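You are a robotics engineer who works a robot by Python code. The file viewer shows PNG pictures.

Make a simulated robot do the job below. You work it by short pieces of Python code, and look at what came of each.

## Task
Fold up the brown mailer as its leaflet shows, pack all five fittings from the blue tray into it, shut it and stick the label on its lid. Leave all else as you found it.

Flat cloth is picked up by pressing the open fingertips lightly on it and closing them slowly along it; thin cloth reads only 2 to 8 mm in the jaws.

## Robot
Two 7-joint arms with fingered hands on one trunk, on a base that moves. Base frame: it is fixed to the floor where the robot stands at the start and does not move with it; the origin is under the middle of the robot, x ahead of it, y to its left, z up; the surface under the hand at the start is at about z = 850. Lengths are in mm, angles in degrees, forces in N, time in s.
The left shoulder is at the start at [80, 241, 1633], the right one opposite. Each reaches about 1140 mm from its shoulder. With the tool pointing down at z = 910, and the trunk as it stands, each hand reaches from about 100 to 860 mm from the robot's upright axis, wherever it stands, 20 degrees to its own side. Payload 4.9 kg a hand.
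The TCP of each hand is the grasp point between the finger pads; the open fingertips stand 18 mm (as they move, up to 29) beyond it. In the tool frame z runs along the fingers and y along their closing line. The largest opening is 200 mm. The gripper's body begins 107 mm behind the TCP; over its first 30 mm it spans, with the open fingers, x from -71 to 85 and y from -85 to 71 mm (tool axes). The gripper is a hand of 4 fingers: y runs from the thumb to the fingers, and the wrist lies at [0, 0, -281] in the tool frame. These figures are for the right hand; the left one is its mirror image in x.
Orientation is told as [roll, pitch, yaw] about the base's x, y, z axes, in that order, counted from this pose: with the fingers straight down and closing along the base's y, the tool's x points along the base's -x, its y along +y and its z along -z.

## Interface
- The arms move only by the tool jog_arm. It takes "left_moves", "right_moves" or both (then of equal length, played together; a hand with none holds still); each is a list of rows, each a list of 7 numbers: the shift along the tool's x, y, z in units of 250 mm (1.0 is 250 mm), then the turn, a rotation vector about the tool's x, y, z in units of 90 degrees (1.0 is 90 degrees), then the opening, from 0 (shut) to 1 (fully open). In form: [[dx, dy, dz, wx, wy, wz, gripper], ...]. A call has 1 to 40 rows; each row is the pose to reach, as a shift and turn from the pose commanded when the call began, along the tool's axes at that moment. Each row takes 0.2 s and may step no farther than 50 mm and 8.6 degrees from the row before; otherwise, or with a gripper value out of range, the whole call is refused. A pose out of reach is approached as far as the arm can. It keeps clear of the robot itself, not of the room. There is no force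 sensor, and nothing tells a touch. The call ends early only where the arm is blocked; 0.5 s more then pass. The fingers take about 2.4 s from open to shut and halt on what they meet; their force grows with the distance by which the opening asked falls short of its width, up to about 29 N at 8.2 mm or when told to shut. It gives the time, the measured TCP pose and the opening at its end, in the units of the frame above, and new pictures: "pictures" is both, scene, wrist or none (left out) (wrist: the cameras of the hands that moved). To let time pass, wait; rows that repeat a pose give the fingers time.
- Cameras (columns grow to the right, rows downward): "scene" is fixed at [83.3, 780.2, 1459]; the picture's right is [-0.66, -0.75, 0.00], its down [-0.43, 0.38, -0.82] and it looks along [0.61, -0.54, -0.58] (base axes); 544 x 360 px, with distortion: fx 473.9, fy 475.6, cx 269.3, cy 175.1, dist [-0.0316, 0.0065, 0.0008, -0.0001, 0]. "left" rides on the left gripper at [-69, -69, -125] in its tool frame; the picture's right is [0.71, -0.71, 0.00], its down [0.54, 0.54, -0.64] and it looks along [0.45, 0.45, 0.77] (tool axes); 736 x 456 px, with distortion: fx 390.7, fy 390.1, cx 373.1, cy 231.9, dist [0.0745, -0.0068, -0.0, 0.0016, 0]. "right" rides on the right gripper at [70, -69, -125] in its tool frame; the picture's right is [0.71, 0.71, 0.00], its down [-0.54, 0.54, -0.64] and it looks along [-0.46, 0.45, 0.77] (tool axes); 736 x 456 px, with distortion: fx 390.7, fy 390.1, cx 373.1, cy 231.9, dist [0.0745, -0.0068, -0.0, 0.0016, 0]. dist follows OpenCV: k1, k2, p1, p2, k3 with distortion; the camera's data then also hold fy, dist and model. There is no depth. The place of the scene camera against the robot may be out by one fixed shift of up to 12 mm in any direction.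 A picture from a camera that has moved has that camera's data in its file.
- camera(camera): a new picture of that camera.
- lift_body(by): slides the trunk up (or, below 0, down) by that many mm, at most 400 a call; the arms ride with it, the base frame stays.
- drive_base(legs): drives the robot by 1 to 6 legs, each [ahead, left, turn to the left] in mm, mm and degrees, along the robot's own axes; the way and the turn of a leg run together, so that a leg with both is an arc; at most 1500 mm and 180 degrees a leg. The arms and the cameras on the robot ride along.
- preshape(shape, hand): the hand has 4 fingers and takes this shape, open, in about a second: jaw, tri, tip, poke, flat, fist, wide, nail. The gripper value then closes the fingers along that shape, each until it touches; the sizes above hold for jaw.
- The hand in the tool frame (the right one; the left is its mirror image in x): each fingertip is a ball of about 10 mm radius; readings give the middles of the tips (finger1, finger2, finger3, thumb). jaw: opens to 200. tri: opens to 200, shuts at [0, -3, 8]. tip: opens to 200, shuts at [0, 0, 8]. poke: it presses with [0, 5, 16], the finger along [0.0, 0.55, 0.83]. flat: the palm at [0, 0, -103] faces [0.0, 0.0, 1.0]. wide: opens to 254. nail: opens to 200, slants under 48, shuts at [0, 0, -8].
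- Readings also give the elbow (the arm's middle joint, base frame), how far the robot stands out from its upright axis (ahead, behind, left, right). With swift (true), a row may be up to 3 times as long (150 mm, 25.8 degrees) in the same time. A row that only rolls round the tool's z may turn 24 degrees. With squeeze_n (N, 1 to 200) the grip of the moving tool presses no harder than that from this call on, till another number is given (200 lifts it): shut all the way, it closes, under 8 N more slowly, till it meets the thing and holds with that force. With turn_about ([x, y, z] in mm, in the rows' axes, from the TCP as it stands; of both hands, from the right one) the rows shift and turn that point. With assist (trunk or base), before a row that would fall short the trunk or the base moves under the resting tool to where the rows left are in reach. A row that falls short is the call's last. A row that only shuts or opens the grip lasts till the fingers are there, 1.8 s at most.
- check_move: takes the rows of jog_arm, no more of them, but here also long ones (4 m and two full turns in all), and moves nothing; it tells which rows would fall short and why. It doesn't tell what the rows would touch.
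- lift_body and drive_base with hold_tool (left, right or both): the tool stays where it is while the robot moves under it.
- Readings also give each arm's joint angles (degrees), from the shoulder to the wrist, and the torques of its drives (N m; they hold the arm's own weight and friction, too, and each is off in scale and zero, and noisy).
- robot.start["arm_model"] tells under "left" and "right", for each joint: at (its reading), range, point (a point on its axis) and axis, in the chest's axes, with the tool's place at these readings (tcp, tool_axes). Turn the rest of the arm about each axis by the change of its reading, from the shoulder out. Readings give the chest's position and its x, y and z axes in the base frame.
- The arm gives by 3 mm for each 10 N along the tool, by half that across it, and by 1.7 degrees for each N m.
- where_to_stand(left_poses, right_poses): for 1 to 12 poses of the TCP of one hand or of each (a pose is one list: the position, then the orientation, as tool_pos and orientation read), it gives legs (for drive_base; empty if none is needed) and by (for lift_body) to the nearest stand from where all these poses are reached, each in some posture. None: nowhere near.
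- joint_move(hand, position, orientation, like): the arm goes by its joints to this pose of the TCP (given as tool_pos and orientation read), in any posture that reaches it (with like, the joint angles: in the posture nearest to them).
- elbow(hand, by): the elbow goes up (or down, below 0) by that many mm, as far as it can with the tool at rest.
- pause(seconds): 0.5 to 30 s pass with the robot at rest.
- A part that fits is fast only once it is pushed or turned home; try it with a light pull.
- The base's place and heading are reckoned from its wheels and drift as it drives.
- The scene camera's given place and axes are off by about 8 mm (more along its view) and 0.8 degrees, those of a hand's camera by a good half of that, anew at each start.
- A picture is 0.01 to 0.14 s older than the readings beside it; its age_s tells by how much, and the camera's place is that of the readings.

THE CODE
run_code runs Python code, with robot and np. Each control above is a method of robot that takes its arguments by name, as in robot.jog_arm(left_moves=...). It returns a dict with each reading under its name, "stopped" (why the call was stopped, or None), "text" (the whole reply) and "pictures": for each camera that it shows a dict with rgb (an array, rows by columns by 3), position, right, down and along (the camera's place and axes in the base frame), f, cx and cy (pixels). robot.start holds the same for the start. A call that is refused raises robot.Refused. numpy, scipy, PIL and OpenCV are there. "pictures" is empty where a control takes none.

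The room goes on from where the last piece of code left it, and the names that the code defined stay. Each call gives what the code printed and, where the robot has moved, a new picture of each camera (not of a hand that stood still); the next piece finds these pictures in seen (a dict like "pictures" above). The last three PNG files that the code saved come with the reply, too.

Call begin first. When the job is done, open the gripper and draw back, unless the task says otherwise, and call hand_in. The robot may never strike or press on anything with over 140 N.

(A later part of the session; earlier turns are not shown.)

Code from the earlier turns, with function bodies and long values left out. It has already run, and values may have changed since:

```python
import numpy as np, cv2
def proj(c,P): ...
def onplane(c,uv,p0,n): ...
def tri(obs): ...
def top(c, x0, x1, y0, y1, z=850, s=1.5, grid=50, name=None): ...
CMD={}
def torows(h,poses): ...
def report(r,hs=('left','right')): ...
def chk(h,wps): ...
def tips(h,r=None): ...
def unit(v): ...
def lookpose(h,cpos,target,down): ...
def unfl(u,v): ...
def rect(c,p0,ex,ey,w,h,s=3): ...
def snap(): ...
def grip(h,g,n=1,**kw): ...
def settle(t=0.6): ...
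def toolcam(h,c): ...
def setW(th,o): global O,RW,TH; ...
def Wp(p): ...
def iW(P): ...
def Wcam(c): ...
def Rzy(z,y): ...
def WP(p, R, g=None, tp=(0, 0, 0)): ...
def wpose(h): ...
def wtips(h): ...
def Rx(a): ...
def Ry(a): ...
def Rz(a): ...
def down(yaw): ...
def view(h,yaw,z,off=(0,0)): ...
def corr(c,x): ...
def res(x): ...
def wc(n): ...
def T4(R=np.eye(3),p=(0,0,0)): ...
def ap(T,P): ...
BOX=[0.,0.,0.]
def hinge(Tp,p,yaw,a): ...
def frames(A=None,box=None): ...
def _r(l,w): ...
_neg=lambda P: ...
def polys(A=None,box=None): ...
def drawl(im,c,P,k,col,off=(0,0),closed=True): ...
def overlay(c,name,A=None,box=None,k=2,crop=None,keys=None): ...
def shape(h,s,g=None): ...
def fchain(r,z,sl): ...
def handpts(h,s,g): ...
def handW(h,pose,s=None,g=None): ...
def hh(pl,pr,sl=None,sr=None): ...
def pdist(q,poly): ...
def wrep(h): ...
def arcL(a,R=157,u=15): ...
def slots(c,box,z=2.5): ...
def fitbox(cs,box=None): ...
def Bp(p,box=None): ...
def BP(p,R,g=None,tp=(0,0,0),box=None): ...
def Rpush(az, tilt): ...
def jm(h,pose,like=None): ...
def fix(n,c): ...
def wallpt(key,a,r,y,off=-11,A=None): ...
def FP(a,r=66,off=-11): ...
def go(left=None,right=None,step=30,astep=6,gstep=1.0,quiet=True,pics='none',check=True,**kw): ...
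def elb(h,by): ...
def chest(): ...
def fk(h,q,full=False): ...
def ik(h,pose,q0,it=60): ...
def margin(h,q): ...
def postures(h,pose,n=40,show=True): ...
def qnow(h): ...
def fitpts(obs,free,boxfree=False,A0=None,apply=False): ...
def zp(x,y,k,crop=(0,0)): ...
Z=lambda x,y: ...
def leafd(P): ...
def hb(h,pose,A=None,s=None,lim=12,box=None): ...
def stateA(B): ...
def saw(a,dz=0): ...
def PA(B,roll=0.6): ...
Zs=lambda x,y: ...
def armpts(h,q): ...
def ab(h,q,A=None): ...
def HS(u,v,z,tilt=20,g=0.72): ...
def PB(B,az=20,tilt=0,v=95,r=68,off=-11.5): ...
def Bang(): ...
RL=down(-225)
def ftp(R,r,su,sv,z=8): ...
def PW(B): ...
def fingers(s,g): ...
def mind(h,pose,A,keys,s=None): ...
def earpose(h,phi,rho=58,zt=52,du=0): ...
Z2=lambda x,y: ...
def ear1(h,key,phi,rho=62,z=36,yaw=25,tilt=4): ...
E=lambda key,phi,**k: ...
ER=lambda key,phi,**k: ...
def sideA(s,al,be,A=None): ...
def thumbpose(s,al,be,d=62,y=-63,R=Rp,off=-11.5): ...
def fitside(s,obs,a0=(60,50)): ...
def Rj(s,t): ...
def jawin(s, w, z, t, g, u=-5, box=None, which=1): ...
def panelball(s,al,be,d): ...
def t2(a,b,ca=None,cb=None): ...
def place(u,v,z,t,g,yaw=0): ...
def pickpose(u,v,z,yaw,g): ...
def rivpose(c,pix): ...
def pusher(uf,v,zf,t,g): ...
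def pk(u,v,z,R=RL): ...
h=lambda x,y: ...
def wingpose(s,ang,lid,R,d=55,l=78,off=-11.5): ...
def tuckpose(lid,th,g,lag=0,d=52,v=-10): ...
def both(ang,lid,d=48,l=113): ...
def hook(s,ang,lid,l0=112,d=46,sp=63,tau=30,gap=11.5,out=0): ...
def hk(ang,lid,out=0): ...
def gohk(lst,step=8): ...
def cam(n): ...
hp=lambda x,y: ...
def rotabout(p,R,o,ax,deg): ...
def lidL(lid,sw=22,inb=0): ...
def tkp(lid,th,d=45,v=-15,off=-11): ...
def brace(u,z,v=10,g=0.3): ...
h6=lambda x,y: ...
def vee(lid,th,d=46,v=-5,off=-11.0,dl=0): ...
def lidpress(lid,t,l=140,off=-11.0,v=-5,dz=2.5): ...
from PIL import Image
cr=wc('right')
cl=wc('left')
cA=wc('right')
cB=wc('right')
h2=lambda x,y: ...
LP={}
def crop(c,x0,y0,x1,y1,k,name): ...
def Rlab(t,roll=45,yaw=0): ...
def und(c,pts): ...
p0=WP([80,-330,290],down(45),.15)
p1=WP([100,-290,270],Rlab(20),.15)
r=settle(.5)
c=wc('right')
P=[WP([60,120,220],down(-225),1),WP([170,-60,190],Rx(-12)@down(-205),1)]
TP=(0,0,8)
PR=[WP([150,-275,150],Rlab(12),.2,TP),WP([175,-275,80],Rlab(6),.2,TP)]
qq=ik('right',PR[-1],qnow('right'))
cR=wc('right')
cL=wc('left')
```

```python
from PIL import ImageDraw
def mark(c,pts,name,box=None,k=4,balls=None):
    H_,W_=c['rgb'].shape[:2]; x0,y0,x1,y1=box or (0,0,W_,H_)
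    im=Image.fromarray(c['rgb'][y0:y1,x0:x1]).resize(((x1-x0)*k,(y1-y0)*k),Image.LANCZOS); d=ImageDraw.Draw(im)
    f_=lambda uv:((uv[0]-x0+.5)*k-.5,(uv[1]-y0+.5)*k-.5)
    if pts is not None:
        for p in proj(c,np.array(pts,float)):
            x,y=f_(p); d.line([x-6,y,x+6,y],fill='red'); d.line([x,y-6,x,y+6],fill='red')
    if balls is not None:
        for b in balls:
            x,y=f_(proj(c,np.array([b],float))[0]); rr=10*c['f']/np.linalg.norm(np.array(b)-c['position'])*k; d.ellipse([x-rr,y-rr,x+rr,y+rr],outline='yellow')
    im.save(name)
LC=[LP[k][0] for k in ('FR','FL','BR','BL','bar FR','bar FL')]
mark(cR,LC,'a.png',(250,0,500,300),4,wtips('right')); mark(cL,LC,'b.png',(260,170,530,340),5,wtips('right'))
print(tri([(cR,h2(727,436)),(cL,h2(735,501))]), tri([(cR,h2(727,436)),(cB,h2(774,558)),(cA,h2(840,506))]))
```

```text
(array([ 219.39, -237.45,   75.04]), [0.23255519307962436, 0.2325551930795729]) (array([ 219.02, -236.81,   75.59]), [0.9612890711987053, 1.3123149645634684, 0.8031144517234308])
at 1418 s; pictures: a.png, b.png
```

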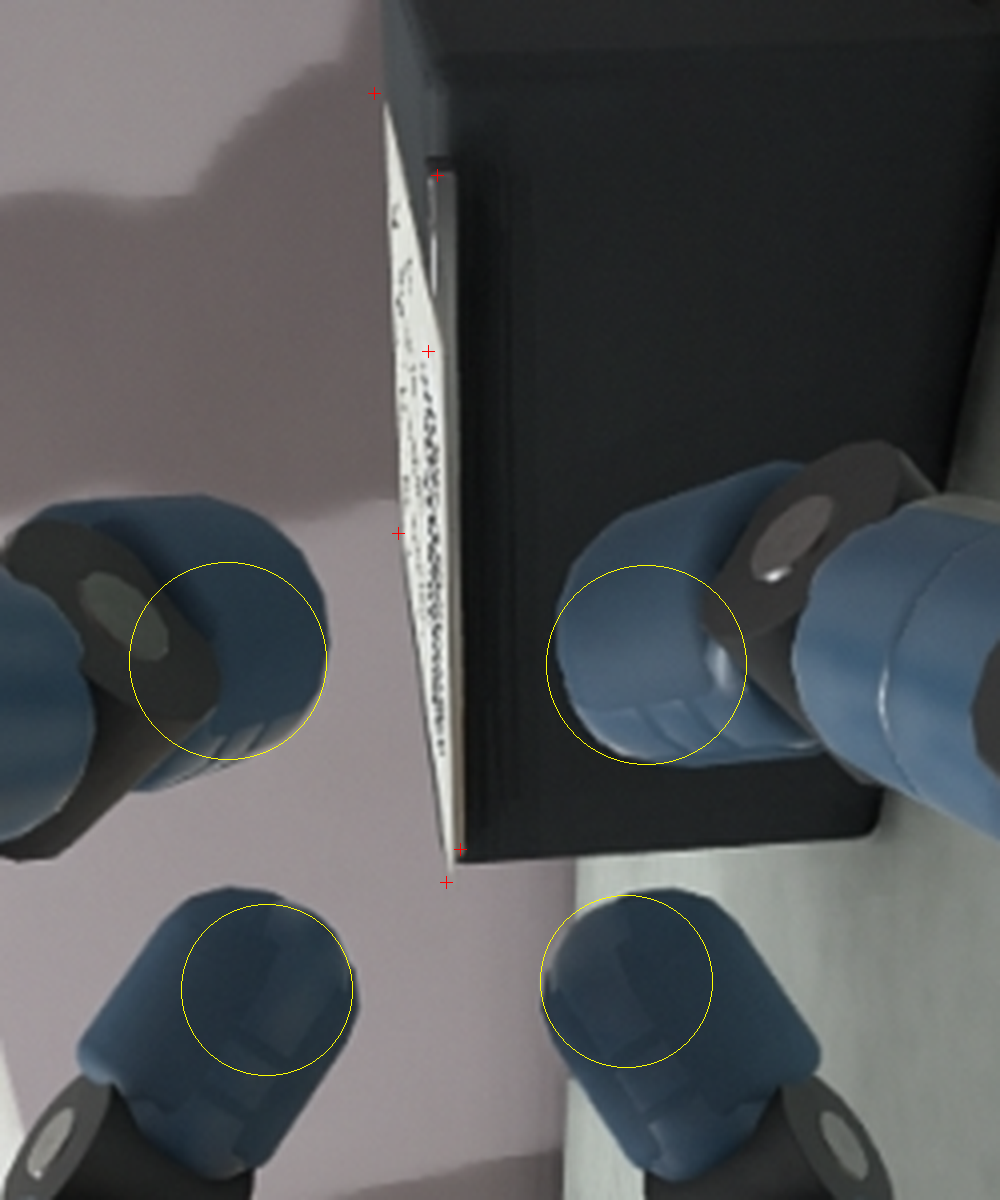

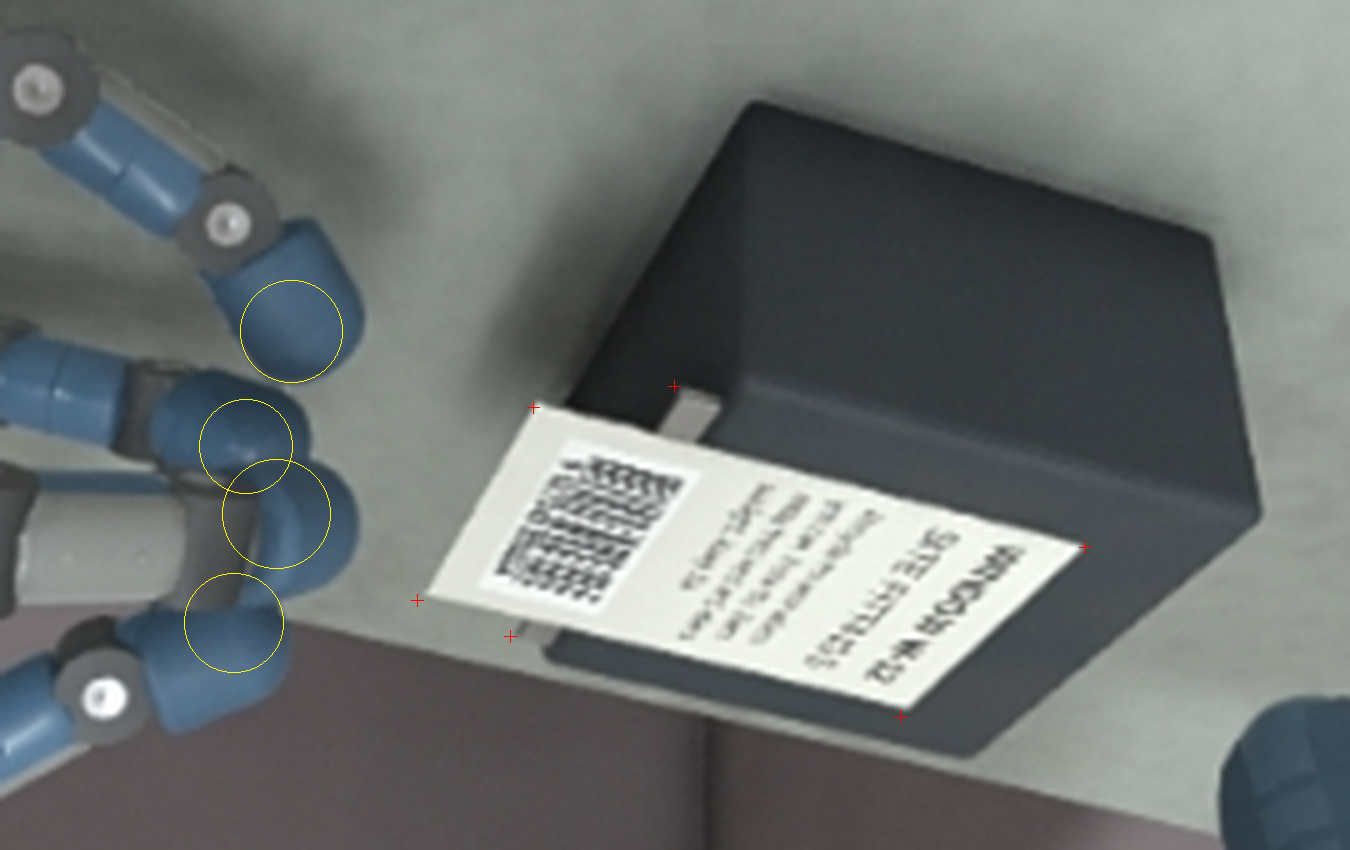

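```python
go(right=[WP([200,-273,75.5],Rlab(5),.2,TP)],step=10); go(right=[WP([228,-273,75.5],Rlab(5),.18,TP)],step=6); settle(.5)
wrep('right')
cR=wc('right'); cL=wc('left')
mark(cR,None,'a.png',(250,0,500,300),4); mark(cL,None,'b.png',(260,170,530,340),5)
```

```text
right meas [ 219.4 -273.2   75.4] cmd [ 220.  -273.    76.2] 0.2deg w 37.1 tips [[226.1, -293.0, 55.1], [225.7, -253.3, 54.5], [229.3, -252.9, 94.7], [228.4, -293.0, 94.1]]
at 1421 s; pictures: scene, right, a.png, b.png
```

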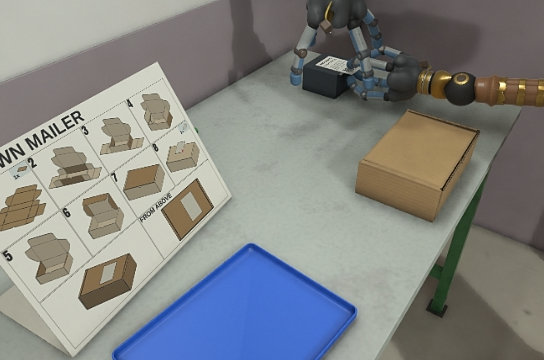

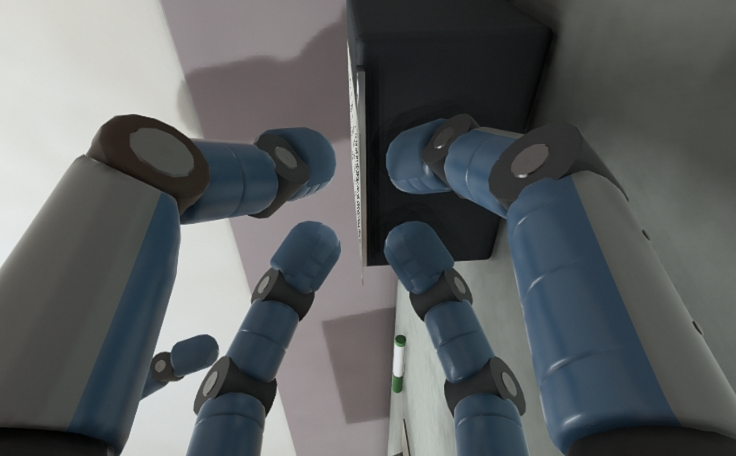

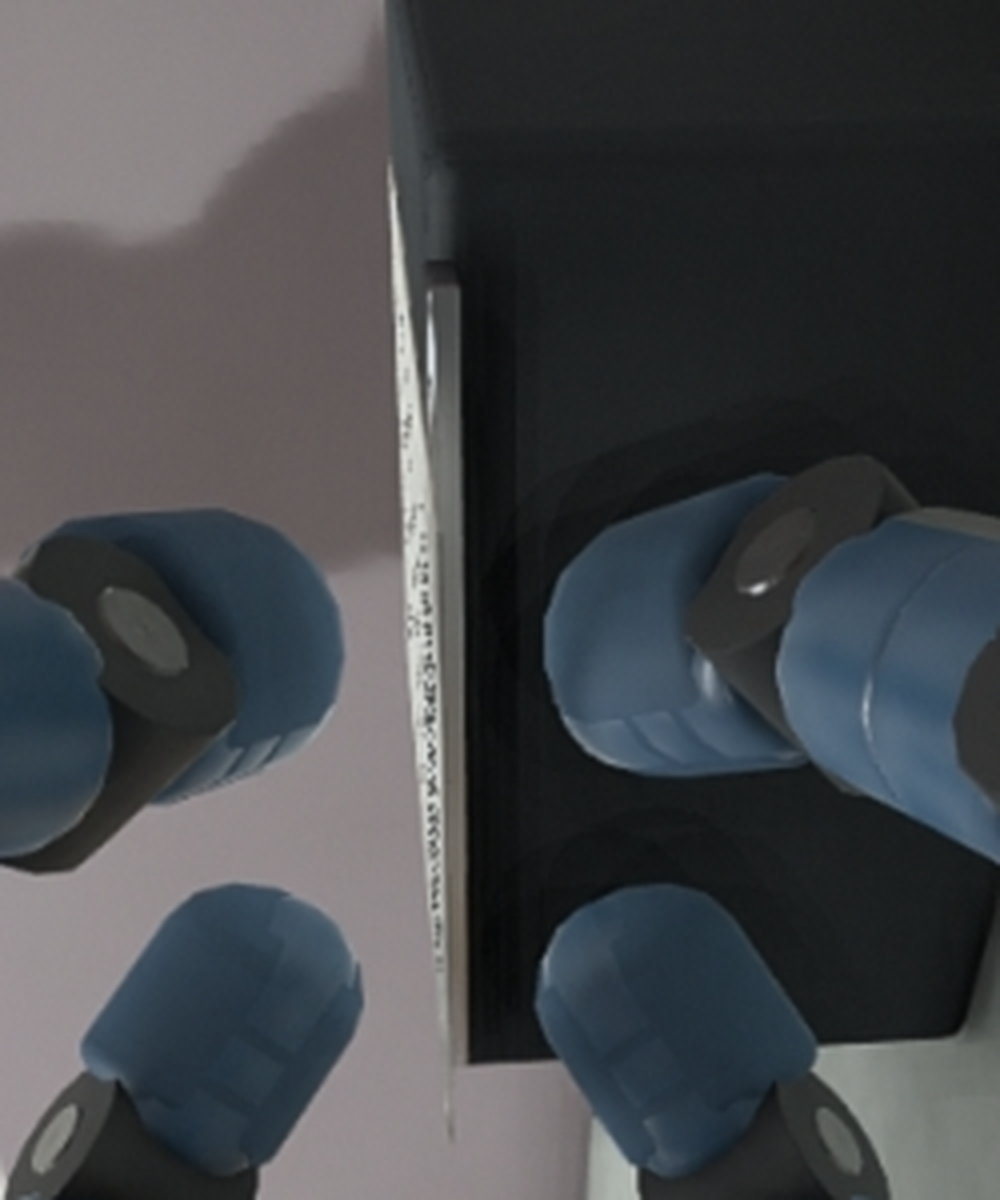

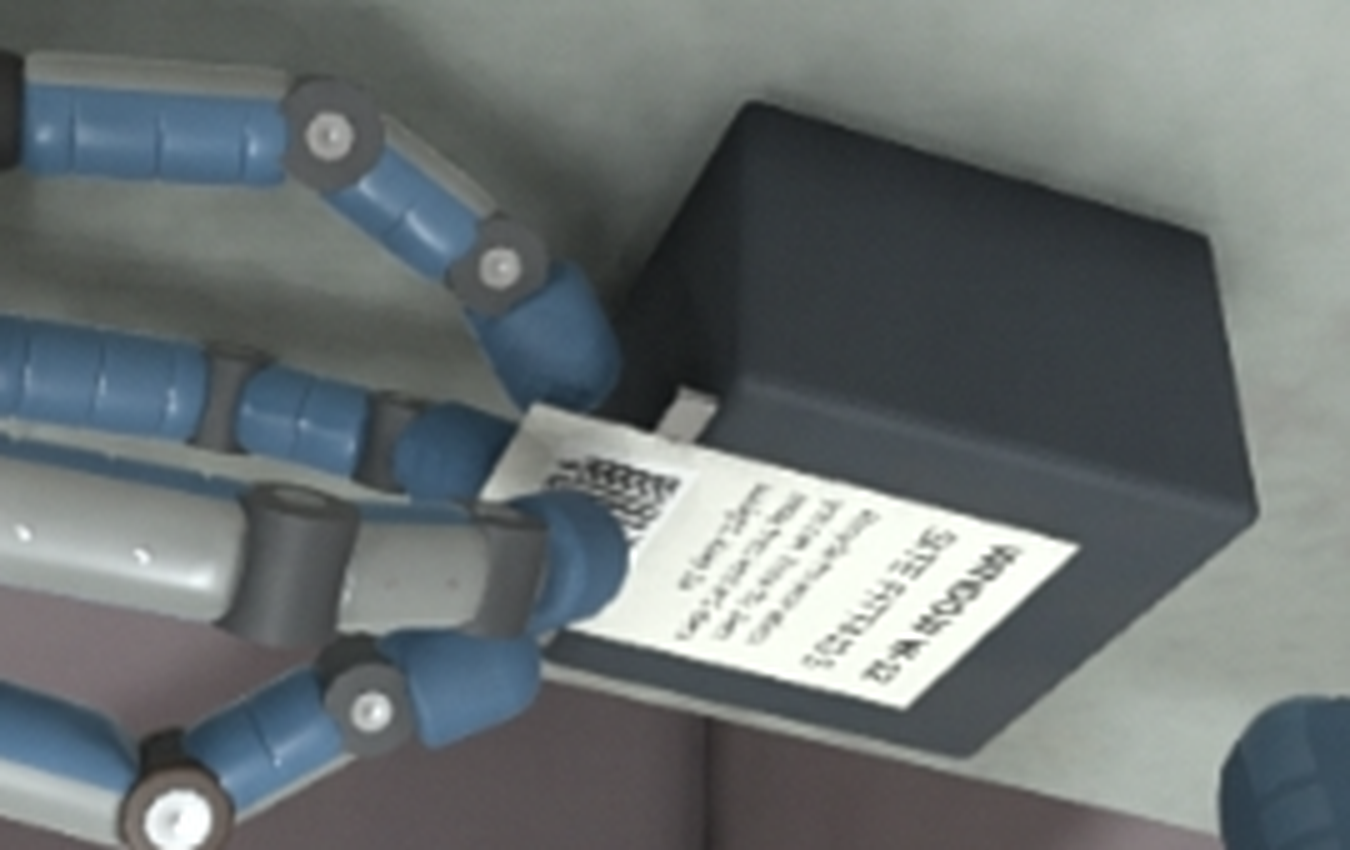

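```python
go(right=[WP([230.5,-274.5,76.2],Rlab(5),.18,TP)],step=6); settle(.5)
grip('right',0,n=3,squeeze_n=7); r=settle(1)
wrep('right'); print(r['right_fingertips'])
cR=wc('right'); cL=wc('left')
mark(cR,None,'a.png',(250,0,500,300),4); mark(cL,None,'b.png',(260,170,530,340),5)
```

```text
right meas [ 223.3 -275.6   76.6] cmd [ 222.5 -274.5   76.9] 0.3deg w 0.0 tips [[231.5, -282.8, 67.7], [232.2, -267.7, 67.5], [232.9, -267.9, 84.3], [233.7, -283.4, 83.9]]
[[10.9, 0.7, 8.9], [0.3, 11.5, 9.6], [-11.4, -0.6, 8.9], [-0.2, -11.3, 9.7]]
at 1425 s; pictures: scene, right, a.png, b.png
```

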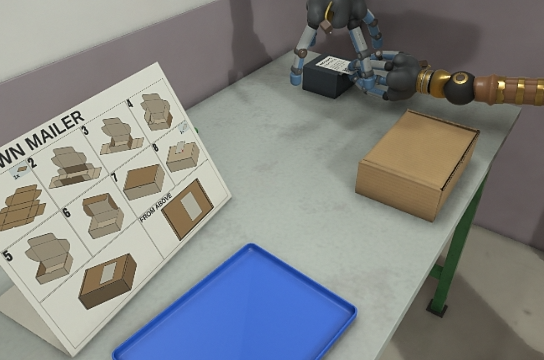

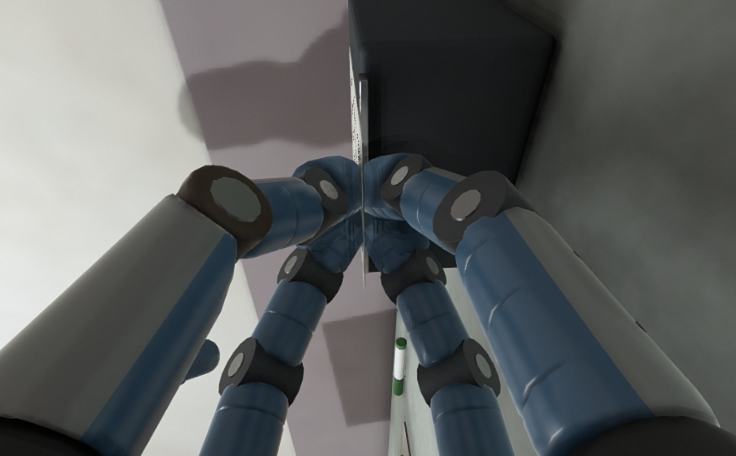

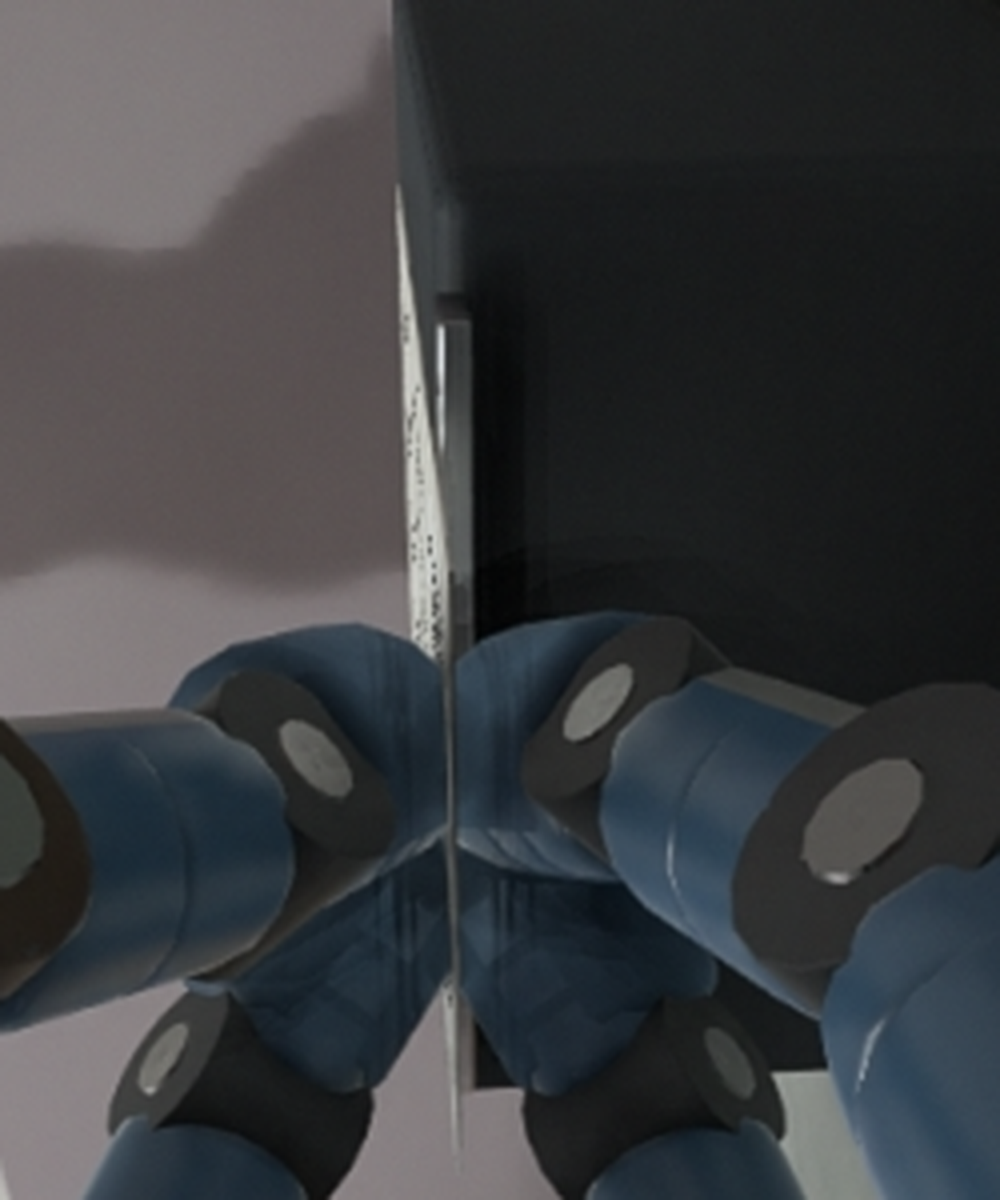

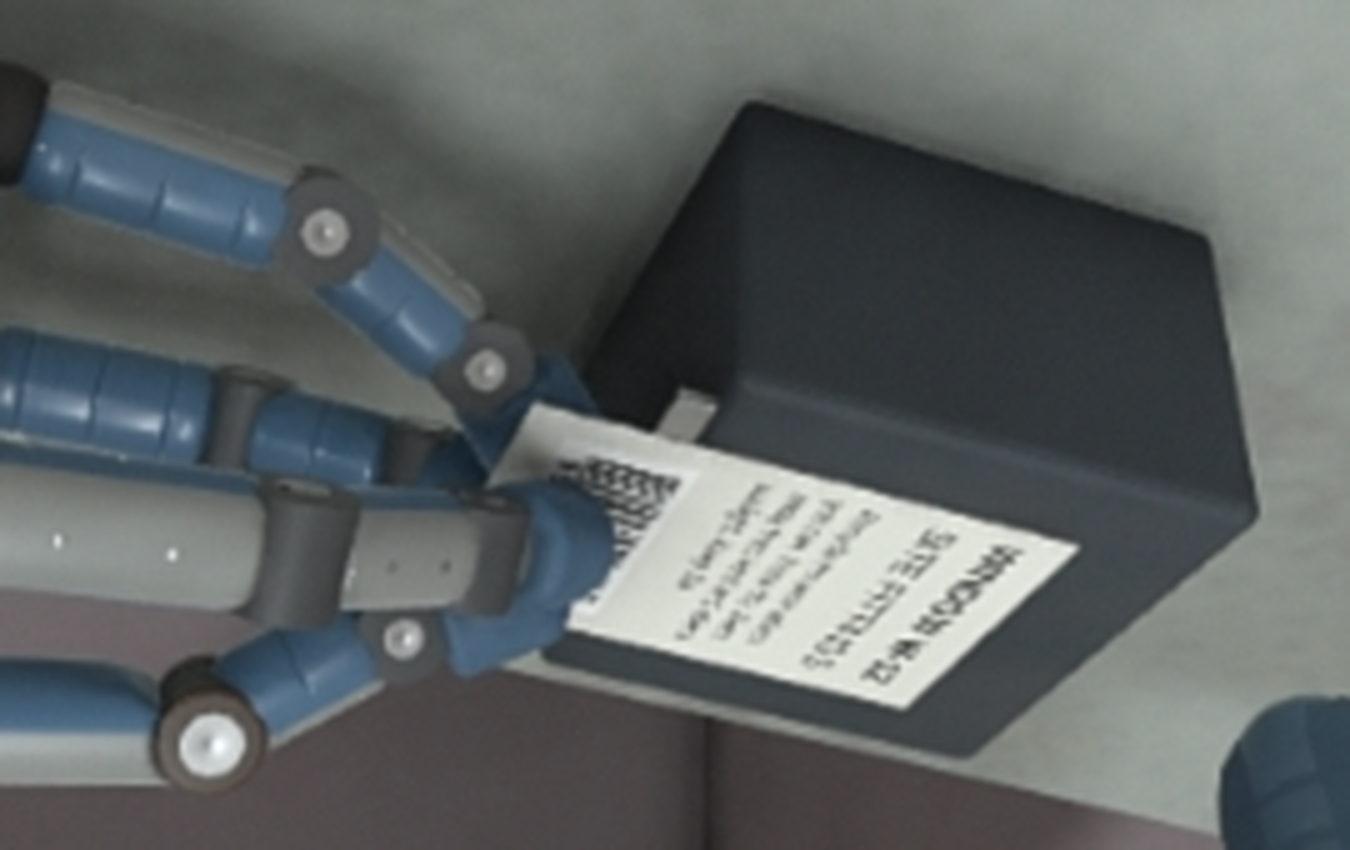

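```python
go(right=[WP([226,-274.5,84],Rlab(6),0,TP)],step=2); settle(.5)
wrep('right')
cR=wc('right'); cL=wc('left')
mark(cR,None,'a.png',(250,0,500,300),4); mark(cL,None,'b.png',(260,170,530,340),5)
```

```text
right meas [ 217.1 -275.7   84.4] cmd [ 218.  -274.5   84.8] 0.2deg w 0.0 tips [[225.7, -282.4, 75.4], [225.8, -267.8, 75.1], [226.3, -266.3, 90.3], [227.5, -283.6, 91.5]]
at 1428 s; pictures: scene, right, a.png, b.png
```

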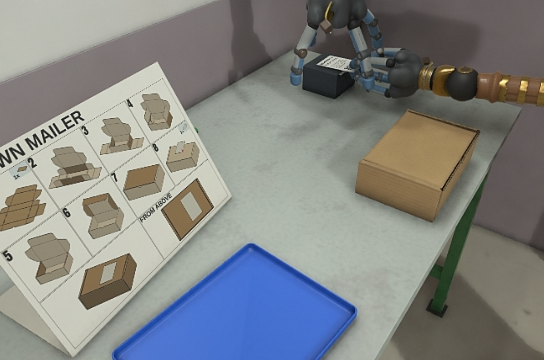

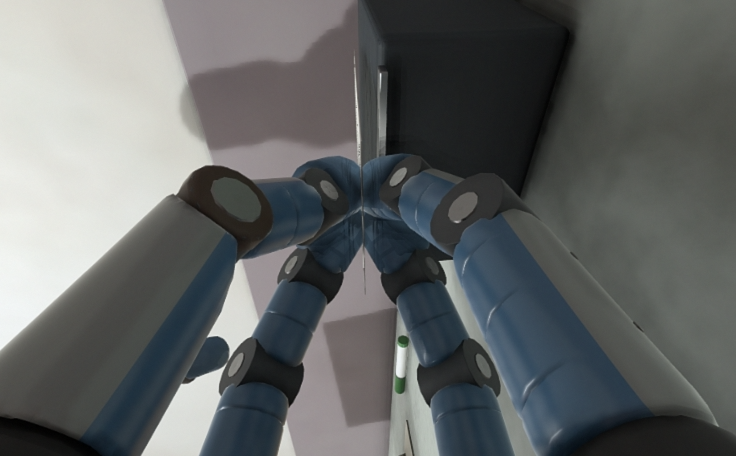

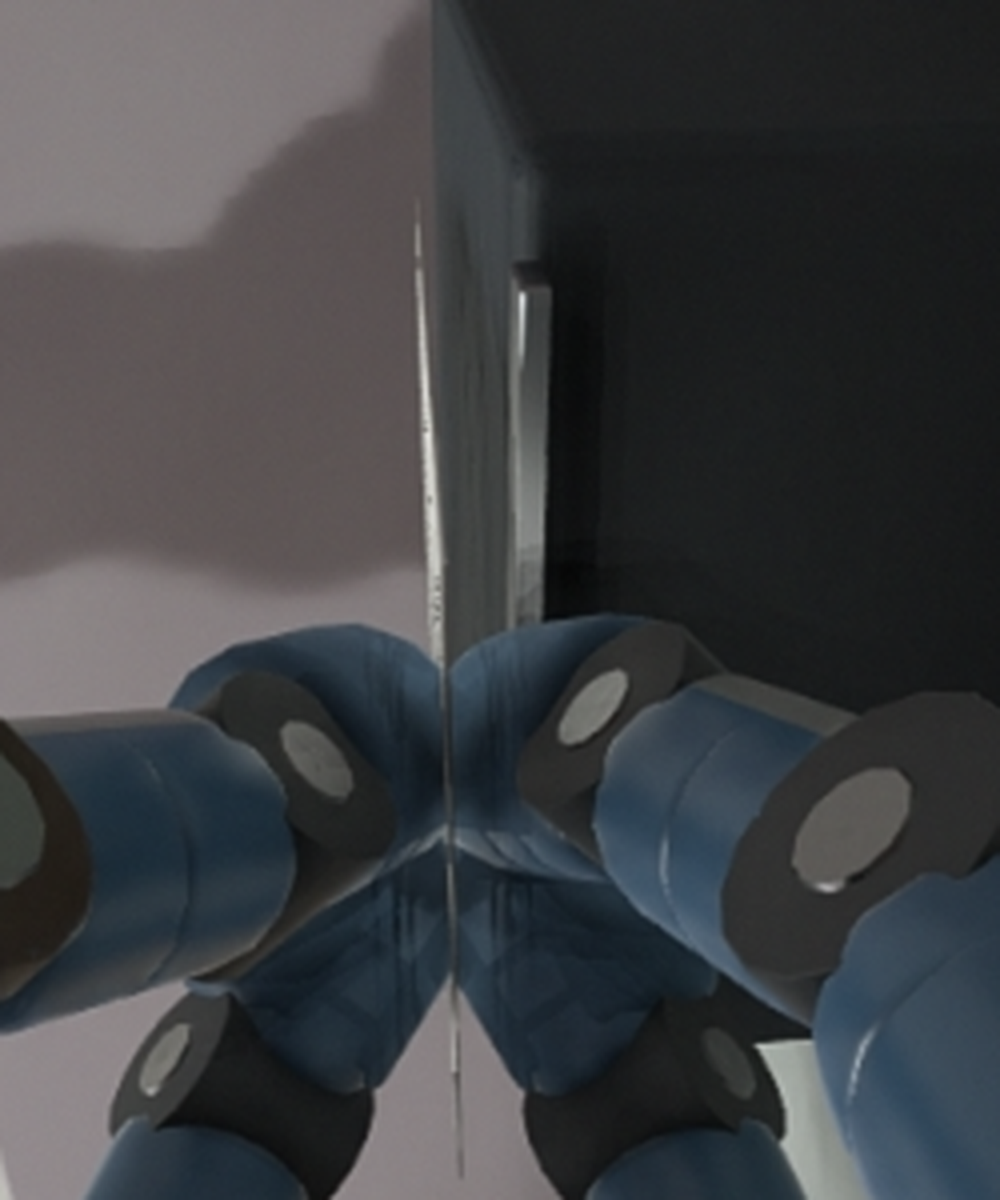

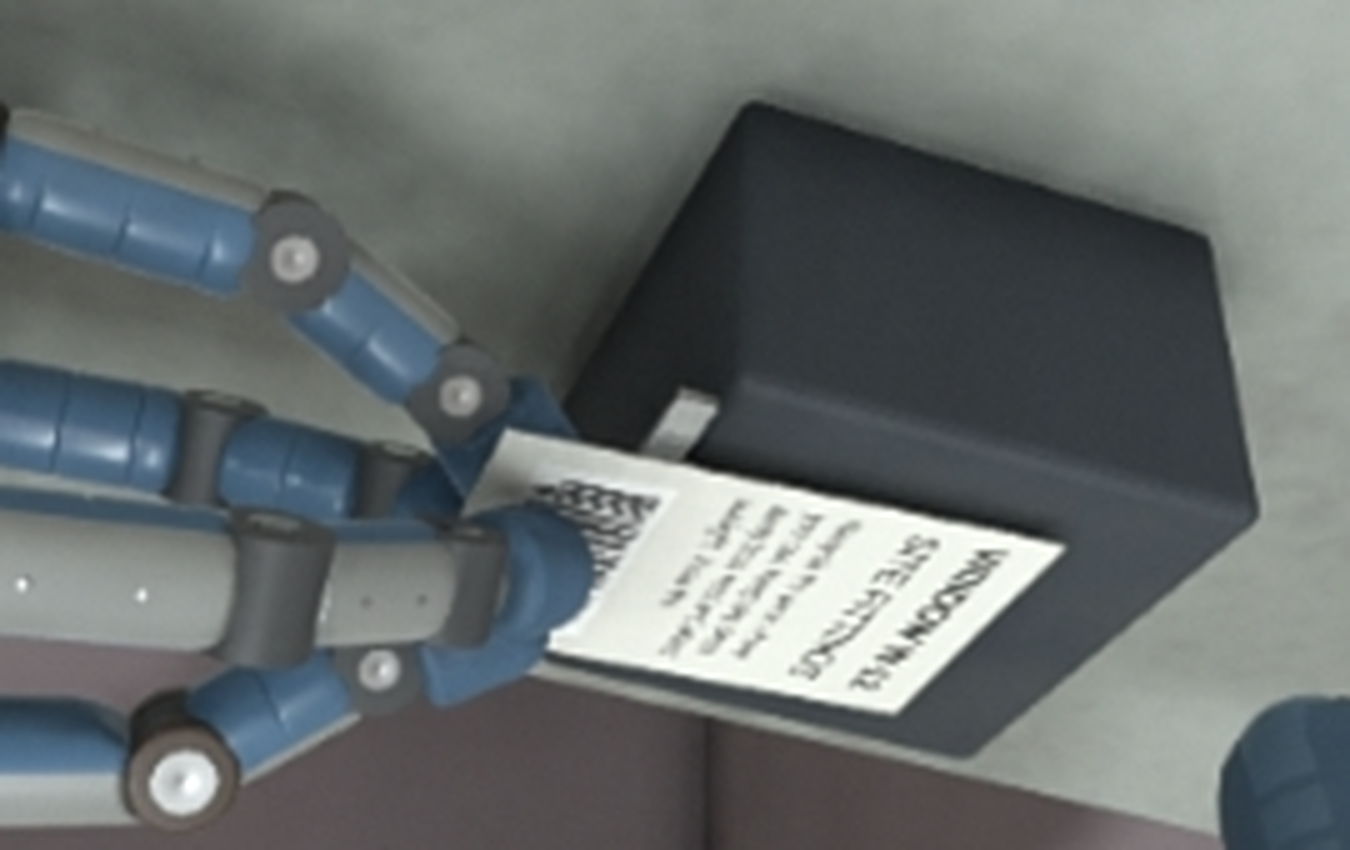

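```python
go(right=[WP([215,-274.5,105],Rlab(6),0,TP),WP([150,-274.5,135],Rlab(8),0,TP)],step=6); settle(.7)
wrep('right')
cR=wc('right'); cL=wc('left')
mark(cR,None,'a.png',(250,0,500,300),4); mark(cL,None,'b.png',(200,200,470,400),5)
```

```text
right meas [ 144.2 -275.1  136.1] cmd [ 142.1 -274.5  136.1] 0.1deg w 0.0 tips [[152.6, -281.7, 126.8], [152.6, -267.1, 126.5], [154.2, -265.7, 142.3], [155.0, -282.9, 142.8]]
at 1433 s; pictures: scene, right, a.png, b.png
```

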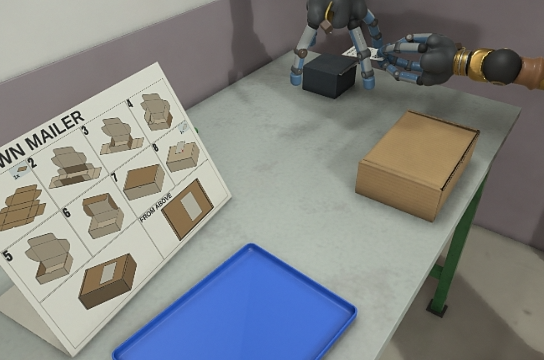

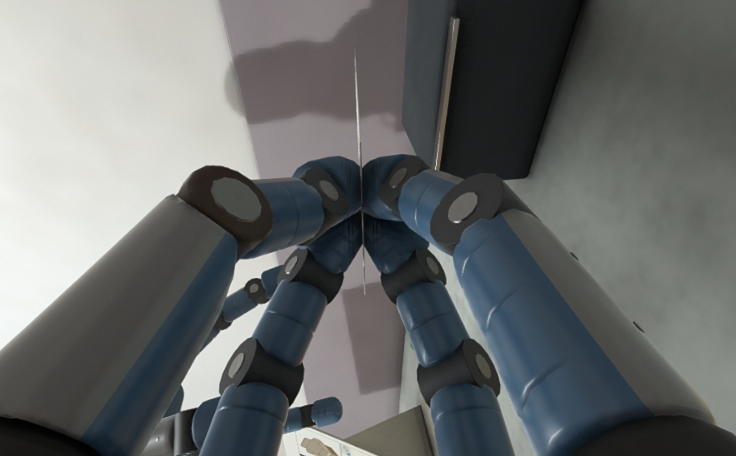

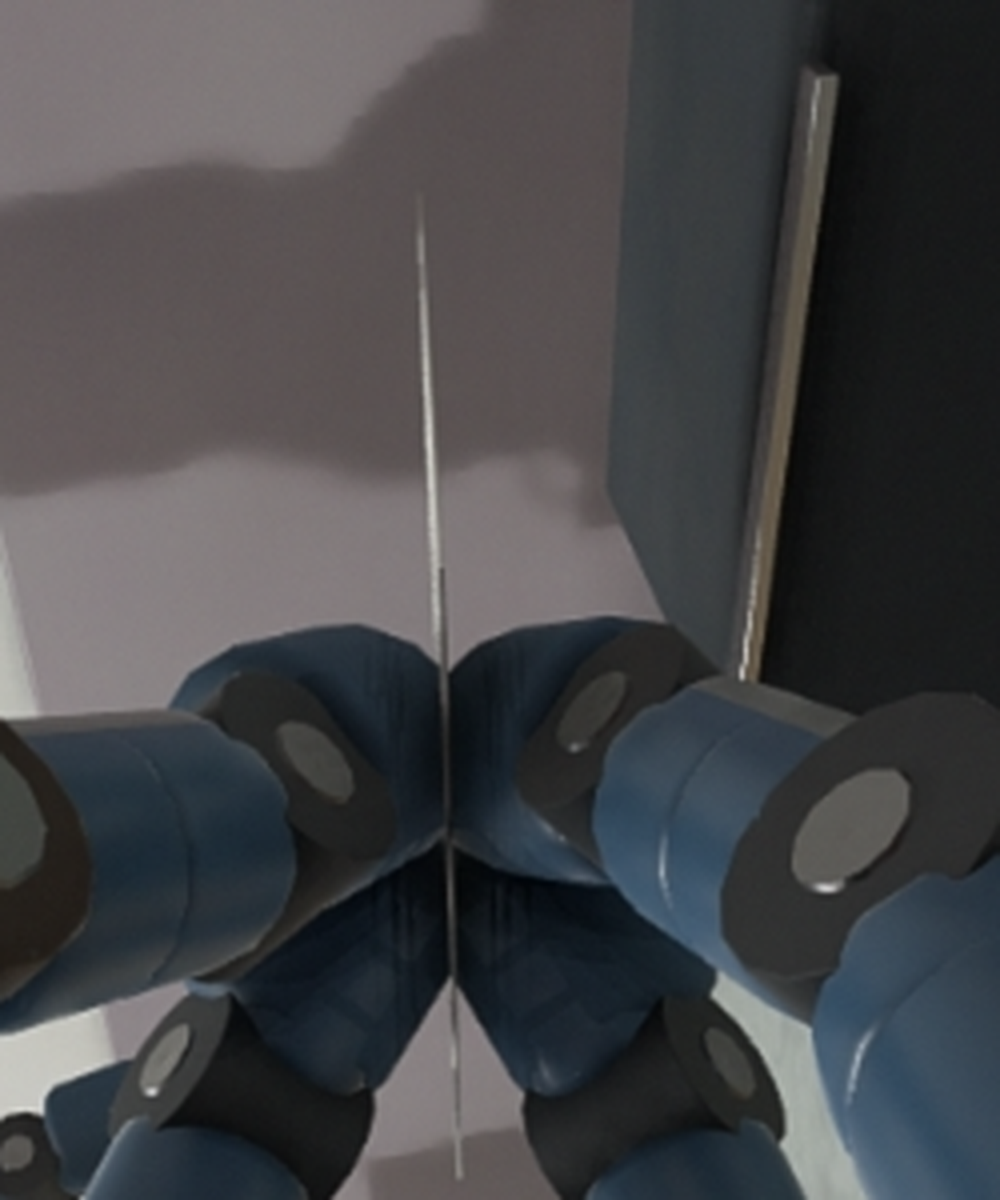

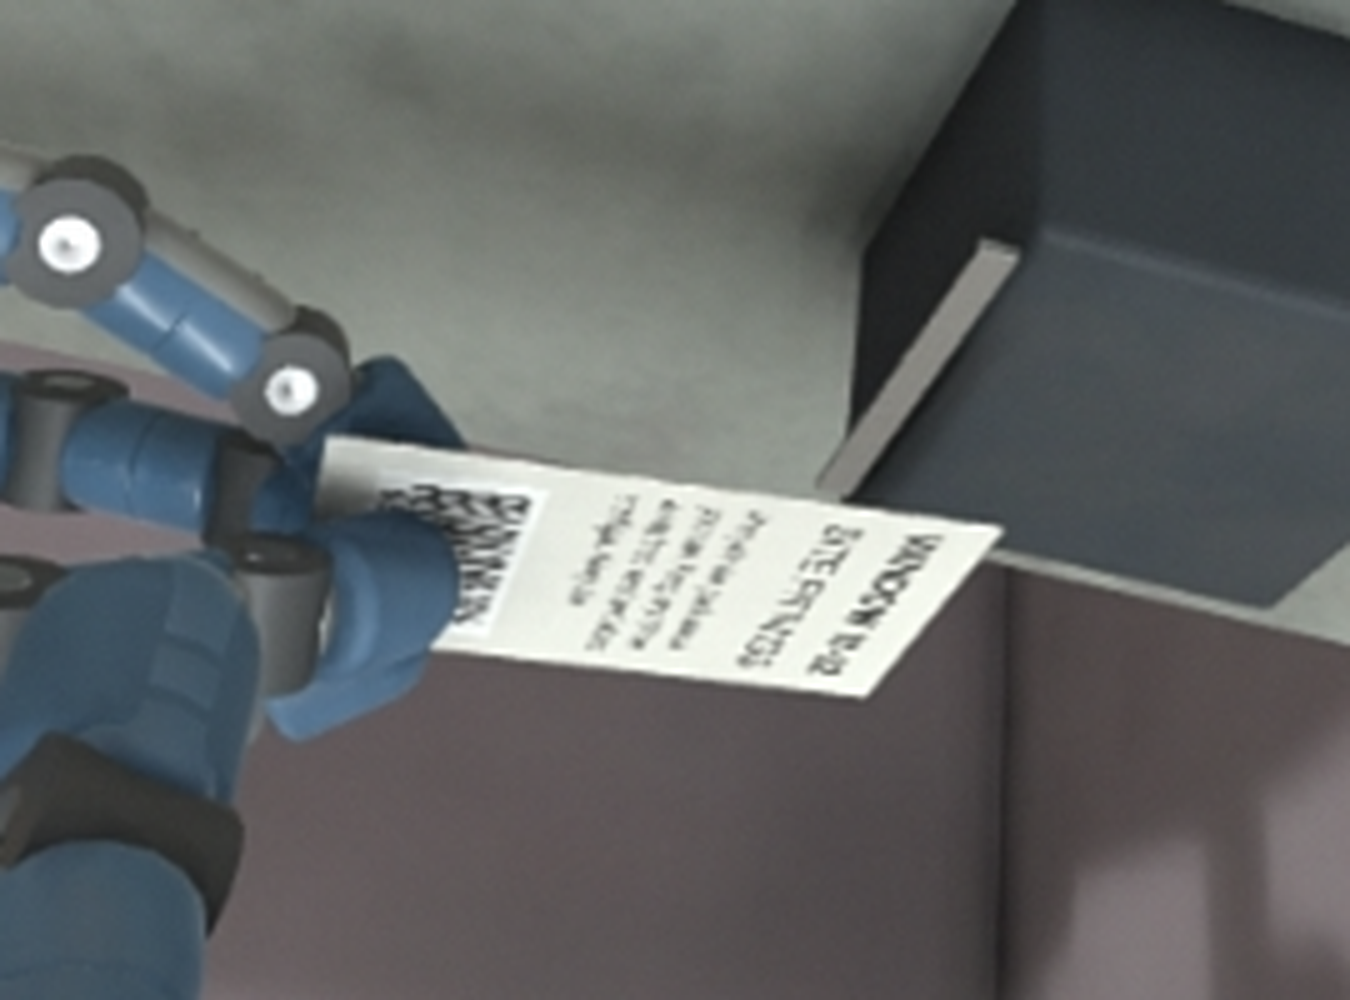

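```python
def uncrop(x,y,x0,y0,k): return ((x+.5)/k-.5+x0,(y+.5)/k-.5+y0)
FLc=tri([(cR,uncrop(459,1180,250,0,4)),(cL,uncrop(328,436,200,200,5))]); BRc=tri([(cR,uncrop(420,190,250,0,4)),(cL,uncrop(864,699,200,200,5))])
pw,Rw=wpose('right'); print(FLc,BRc)
def inlab(P,pw,Rw):  # along tool z, left, up
    Rl=Rw@(Rlab(0)).T
    return (np.array(P)-pw)@Rl
print(inlab(FLc[0],pw,Rw),inlab(BRc[0],pw,Rw))
n=Rw@Rlab(0).T[:,2]
for xy in [(328,436),(1004,527),(864,699)]:
    print(inlab(np.array(onplane(cL,uncrop(*xy,200,200,5),pw,n)).ravel(),pw,Rw))
top(cl,-175,45,-160,140,z=80.5,s=4,grid=20,name='a.png'); top(cr,-175,45,-160,140,z=80.5,s=4,grid=20,name='b.png')
```

```text
(array([ 138.47, -233.36,  136.09]), [1.4108885050437912, 1.4108885050438607]) (array([ 253.56, -309.08,  126.01]), [0.8428551611252565, 0.8428551611252283])
[-3.57 41.14 -0.52] [111.8  -34.58   5.51]
[-2.86 39.45  0.  ]
[115.42  31.55   0.  ]
[117.67 -50.25  -0.  ]
at 1433 s; pictures: a.png, b.png
```

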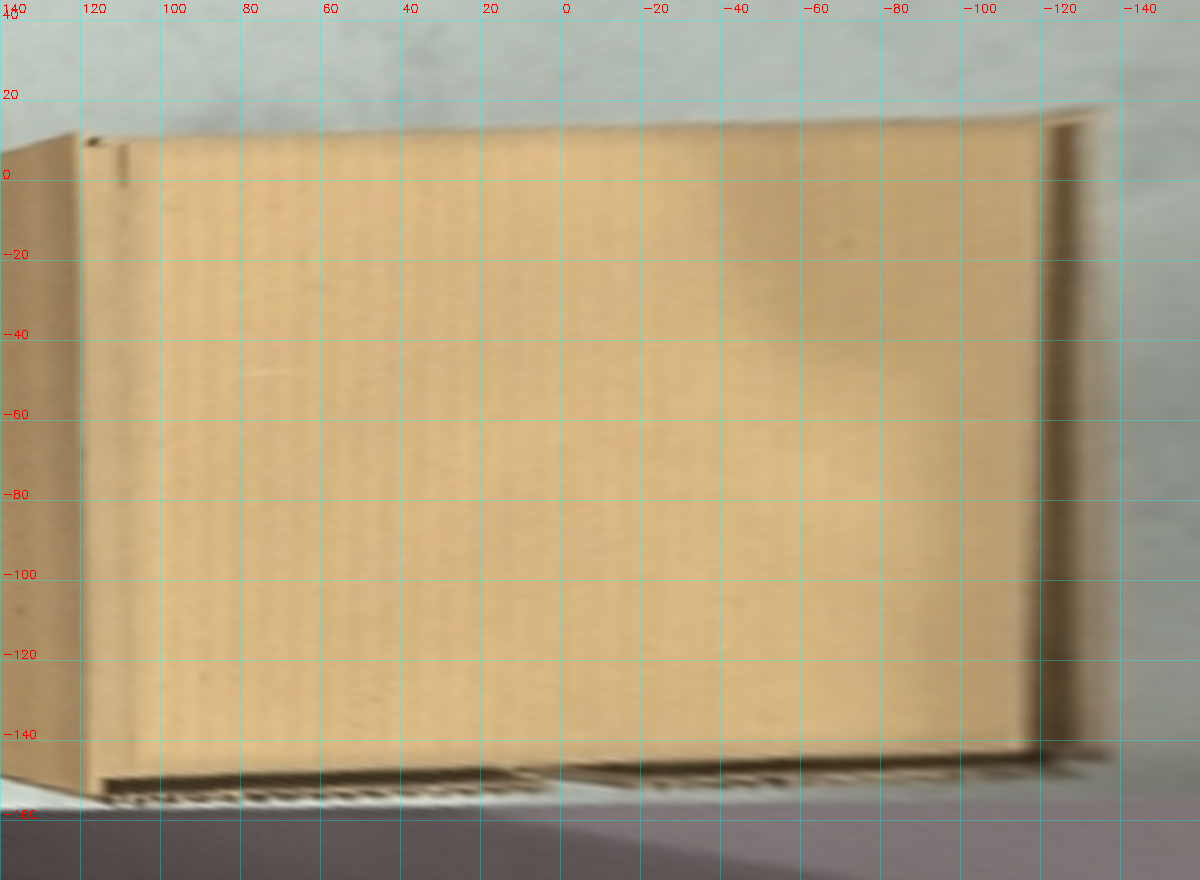

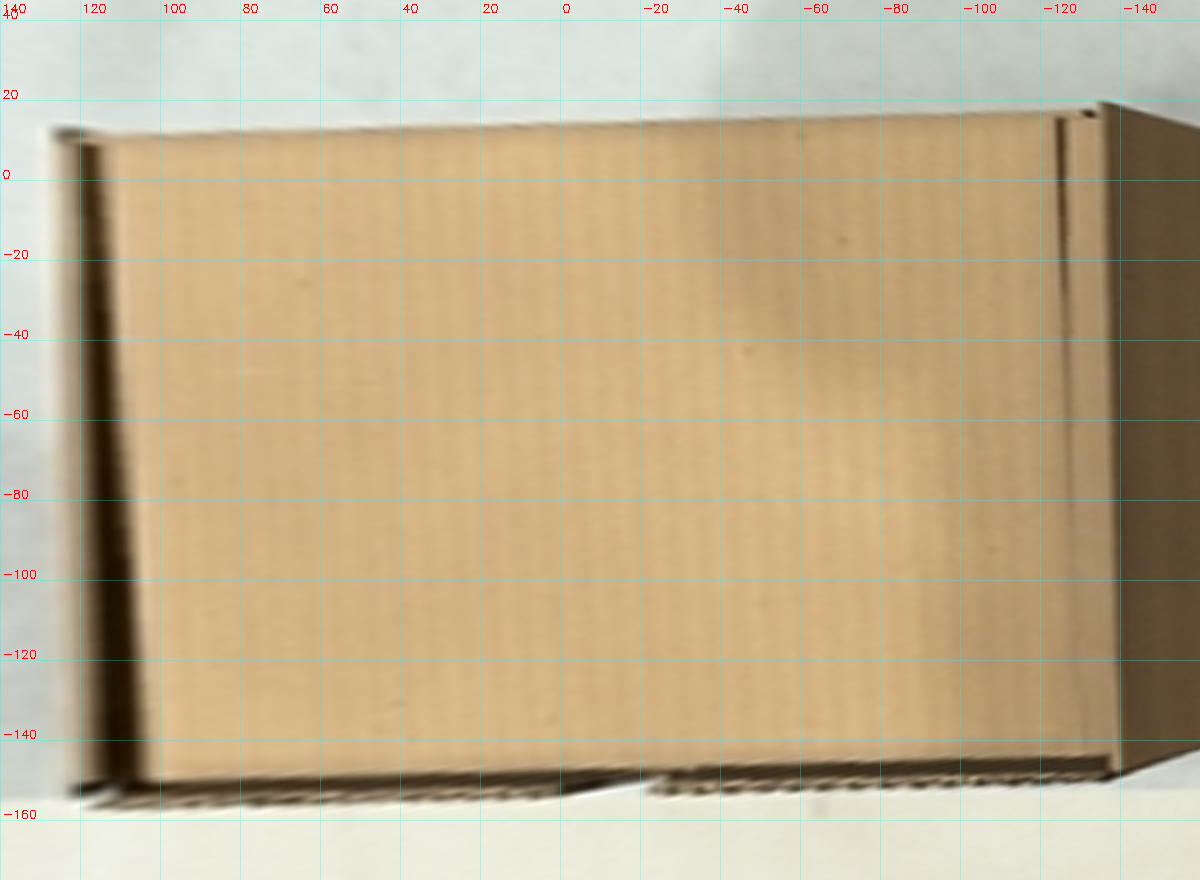

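```python
BOX[:]=[-66.7,-9.1,1.45]
def labpose(du,dv,z,t,g=0,yaw=0): return BP([du,dv,z],Rlab(t,45,yaw),g,TP)
PL=[WP([100,40,260],down(-215),1),WP([-40,70,270],RL,1)]
PR=[WP([90,-230,185],Rlab(15),0,TP),WP([-30,-110,185],Rlab(20),0,TP),labpose(-41,-22,160,22)]
print(robot.check_move(left_moves=torows('left',PL))['text'][:200]); print(robot.check_move(right_moves=torows('right',PR+[labpose(-41,-22,113,22),labpose(-100,-22,125,22)]))['text'][:400])
print([hb('right',p) for p in PR+[labpose(-41,-22,113,22),labpose(-41,-22,113,22,.06)]]); print([hh(PL[-1],p) for p in PR])
print(np.round(fchain(11.3,8,0),1) if True else '')
```

```text
every row is in reach
left fingertips at the last pose, as now bent (base frame): [[414.0, 133.0, 1113.0], [447.0, -19.0, 1113.0], [599.0, 14.0, 1113.0], [566.0, 165.0, 1113.0]]
every row is in reach
right fingertips at the last pose, as now bent (base frame): [[405.0, -61.0, 968.0], [401.0, -46.0, 967.0], [407.0, -44.0, 982.0], [411.0, -61.0, 982.0]]
[[], [], [], ['F:f1.1 11', 'F:f2.1 11', 'lid:f1.1 11', 'lid:f2.1 11', 'tuck:f1.1 11', 'tuck:f2.1 11'], ['F:f1.1 8', 'F:f2.1 8', 'lid:f1.1 7', 'lid:f2.1 7', 'tuck:f1.1 8', 'tuck:f2.1 8']]
[(159, 'f3.2', 'body'), (34, 'f2.2', 'body'), (37, 'f2.2', 'f3.0')]
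[[  59.  -110. ]
 [  36.4  -54.4]
 [  11.3  -22. ]
 [  11.3    8. ]]
at 1433 s; pictures: scene
```

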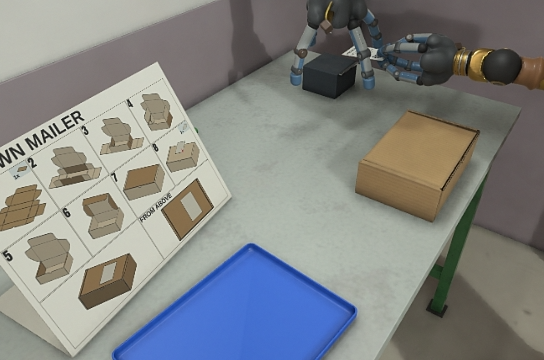

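```python
PL=[WP([100,40,270],down(-215),1),WP([-30,95,275],RL,1)]
print([hh(PL[-1],p) for p in PR])
go(left=PL); go(right=PR,step=14,astep=2); settle(.8)
wrep('right'); print(qnow('right'),qnow('left'))
cR=wc('right'); cL=wc('left')
mark(cR,None,'a.png',None,2); mark(cL,None,'b.png',None,2)
```

```text
[(181, 'f2.2', 'body'), (61, 'f2.2', 'body'), (48, 'f2.2', 'f3.0')]
right meas [-115.5  -31.   164.2] cmd [-114.5  -32.3  163. ] 0.3deg w 0.2 tips [[-109.8, -38.2, 153.7], [-110.9, -22.6, 153.9], [-104.2, -22.6, 168.6], [-103.8, -38.0, 168.1]]
[  80.2   22.9 -132.3  124.   -40.   -69.   -74.7] [  31.3   98.7 -104.7   97.2   96.9  -74.4  -71. ]
at 1443 s; pictures: scene, right, left, a.png, b.png
```

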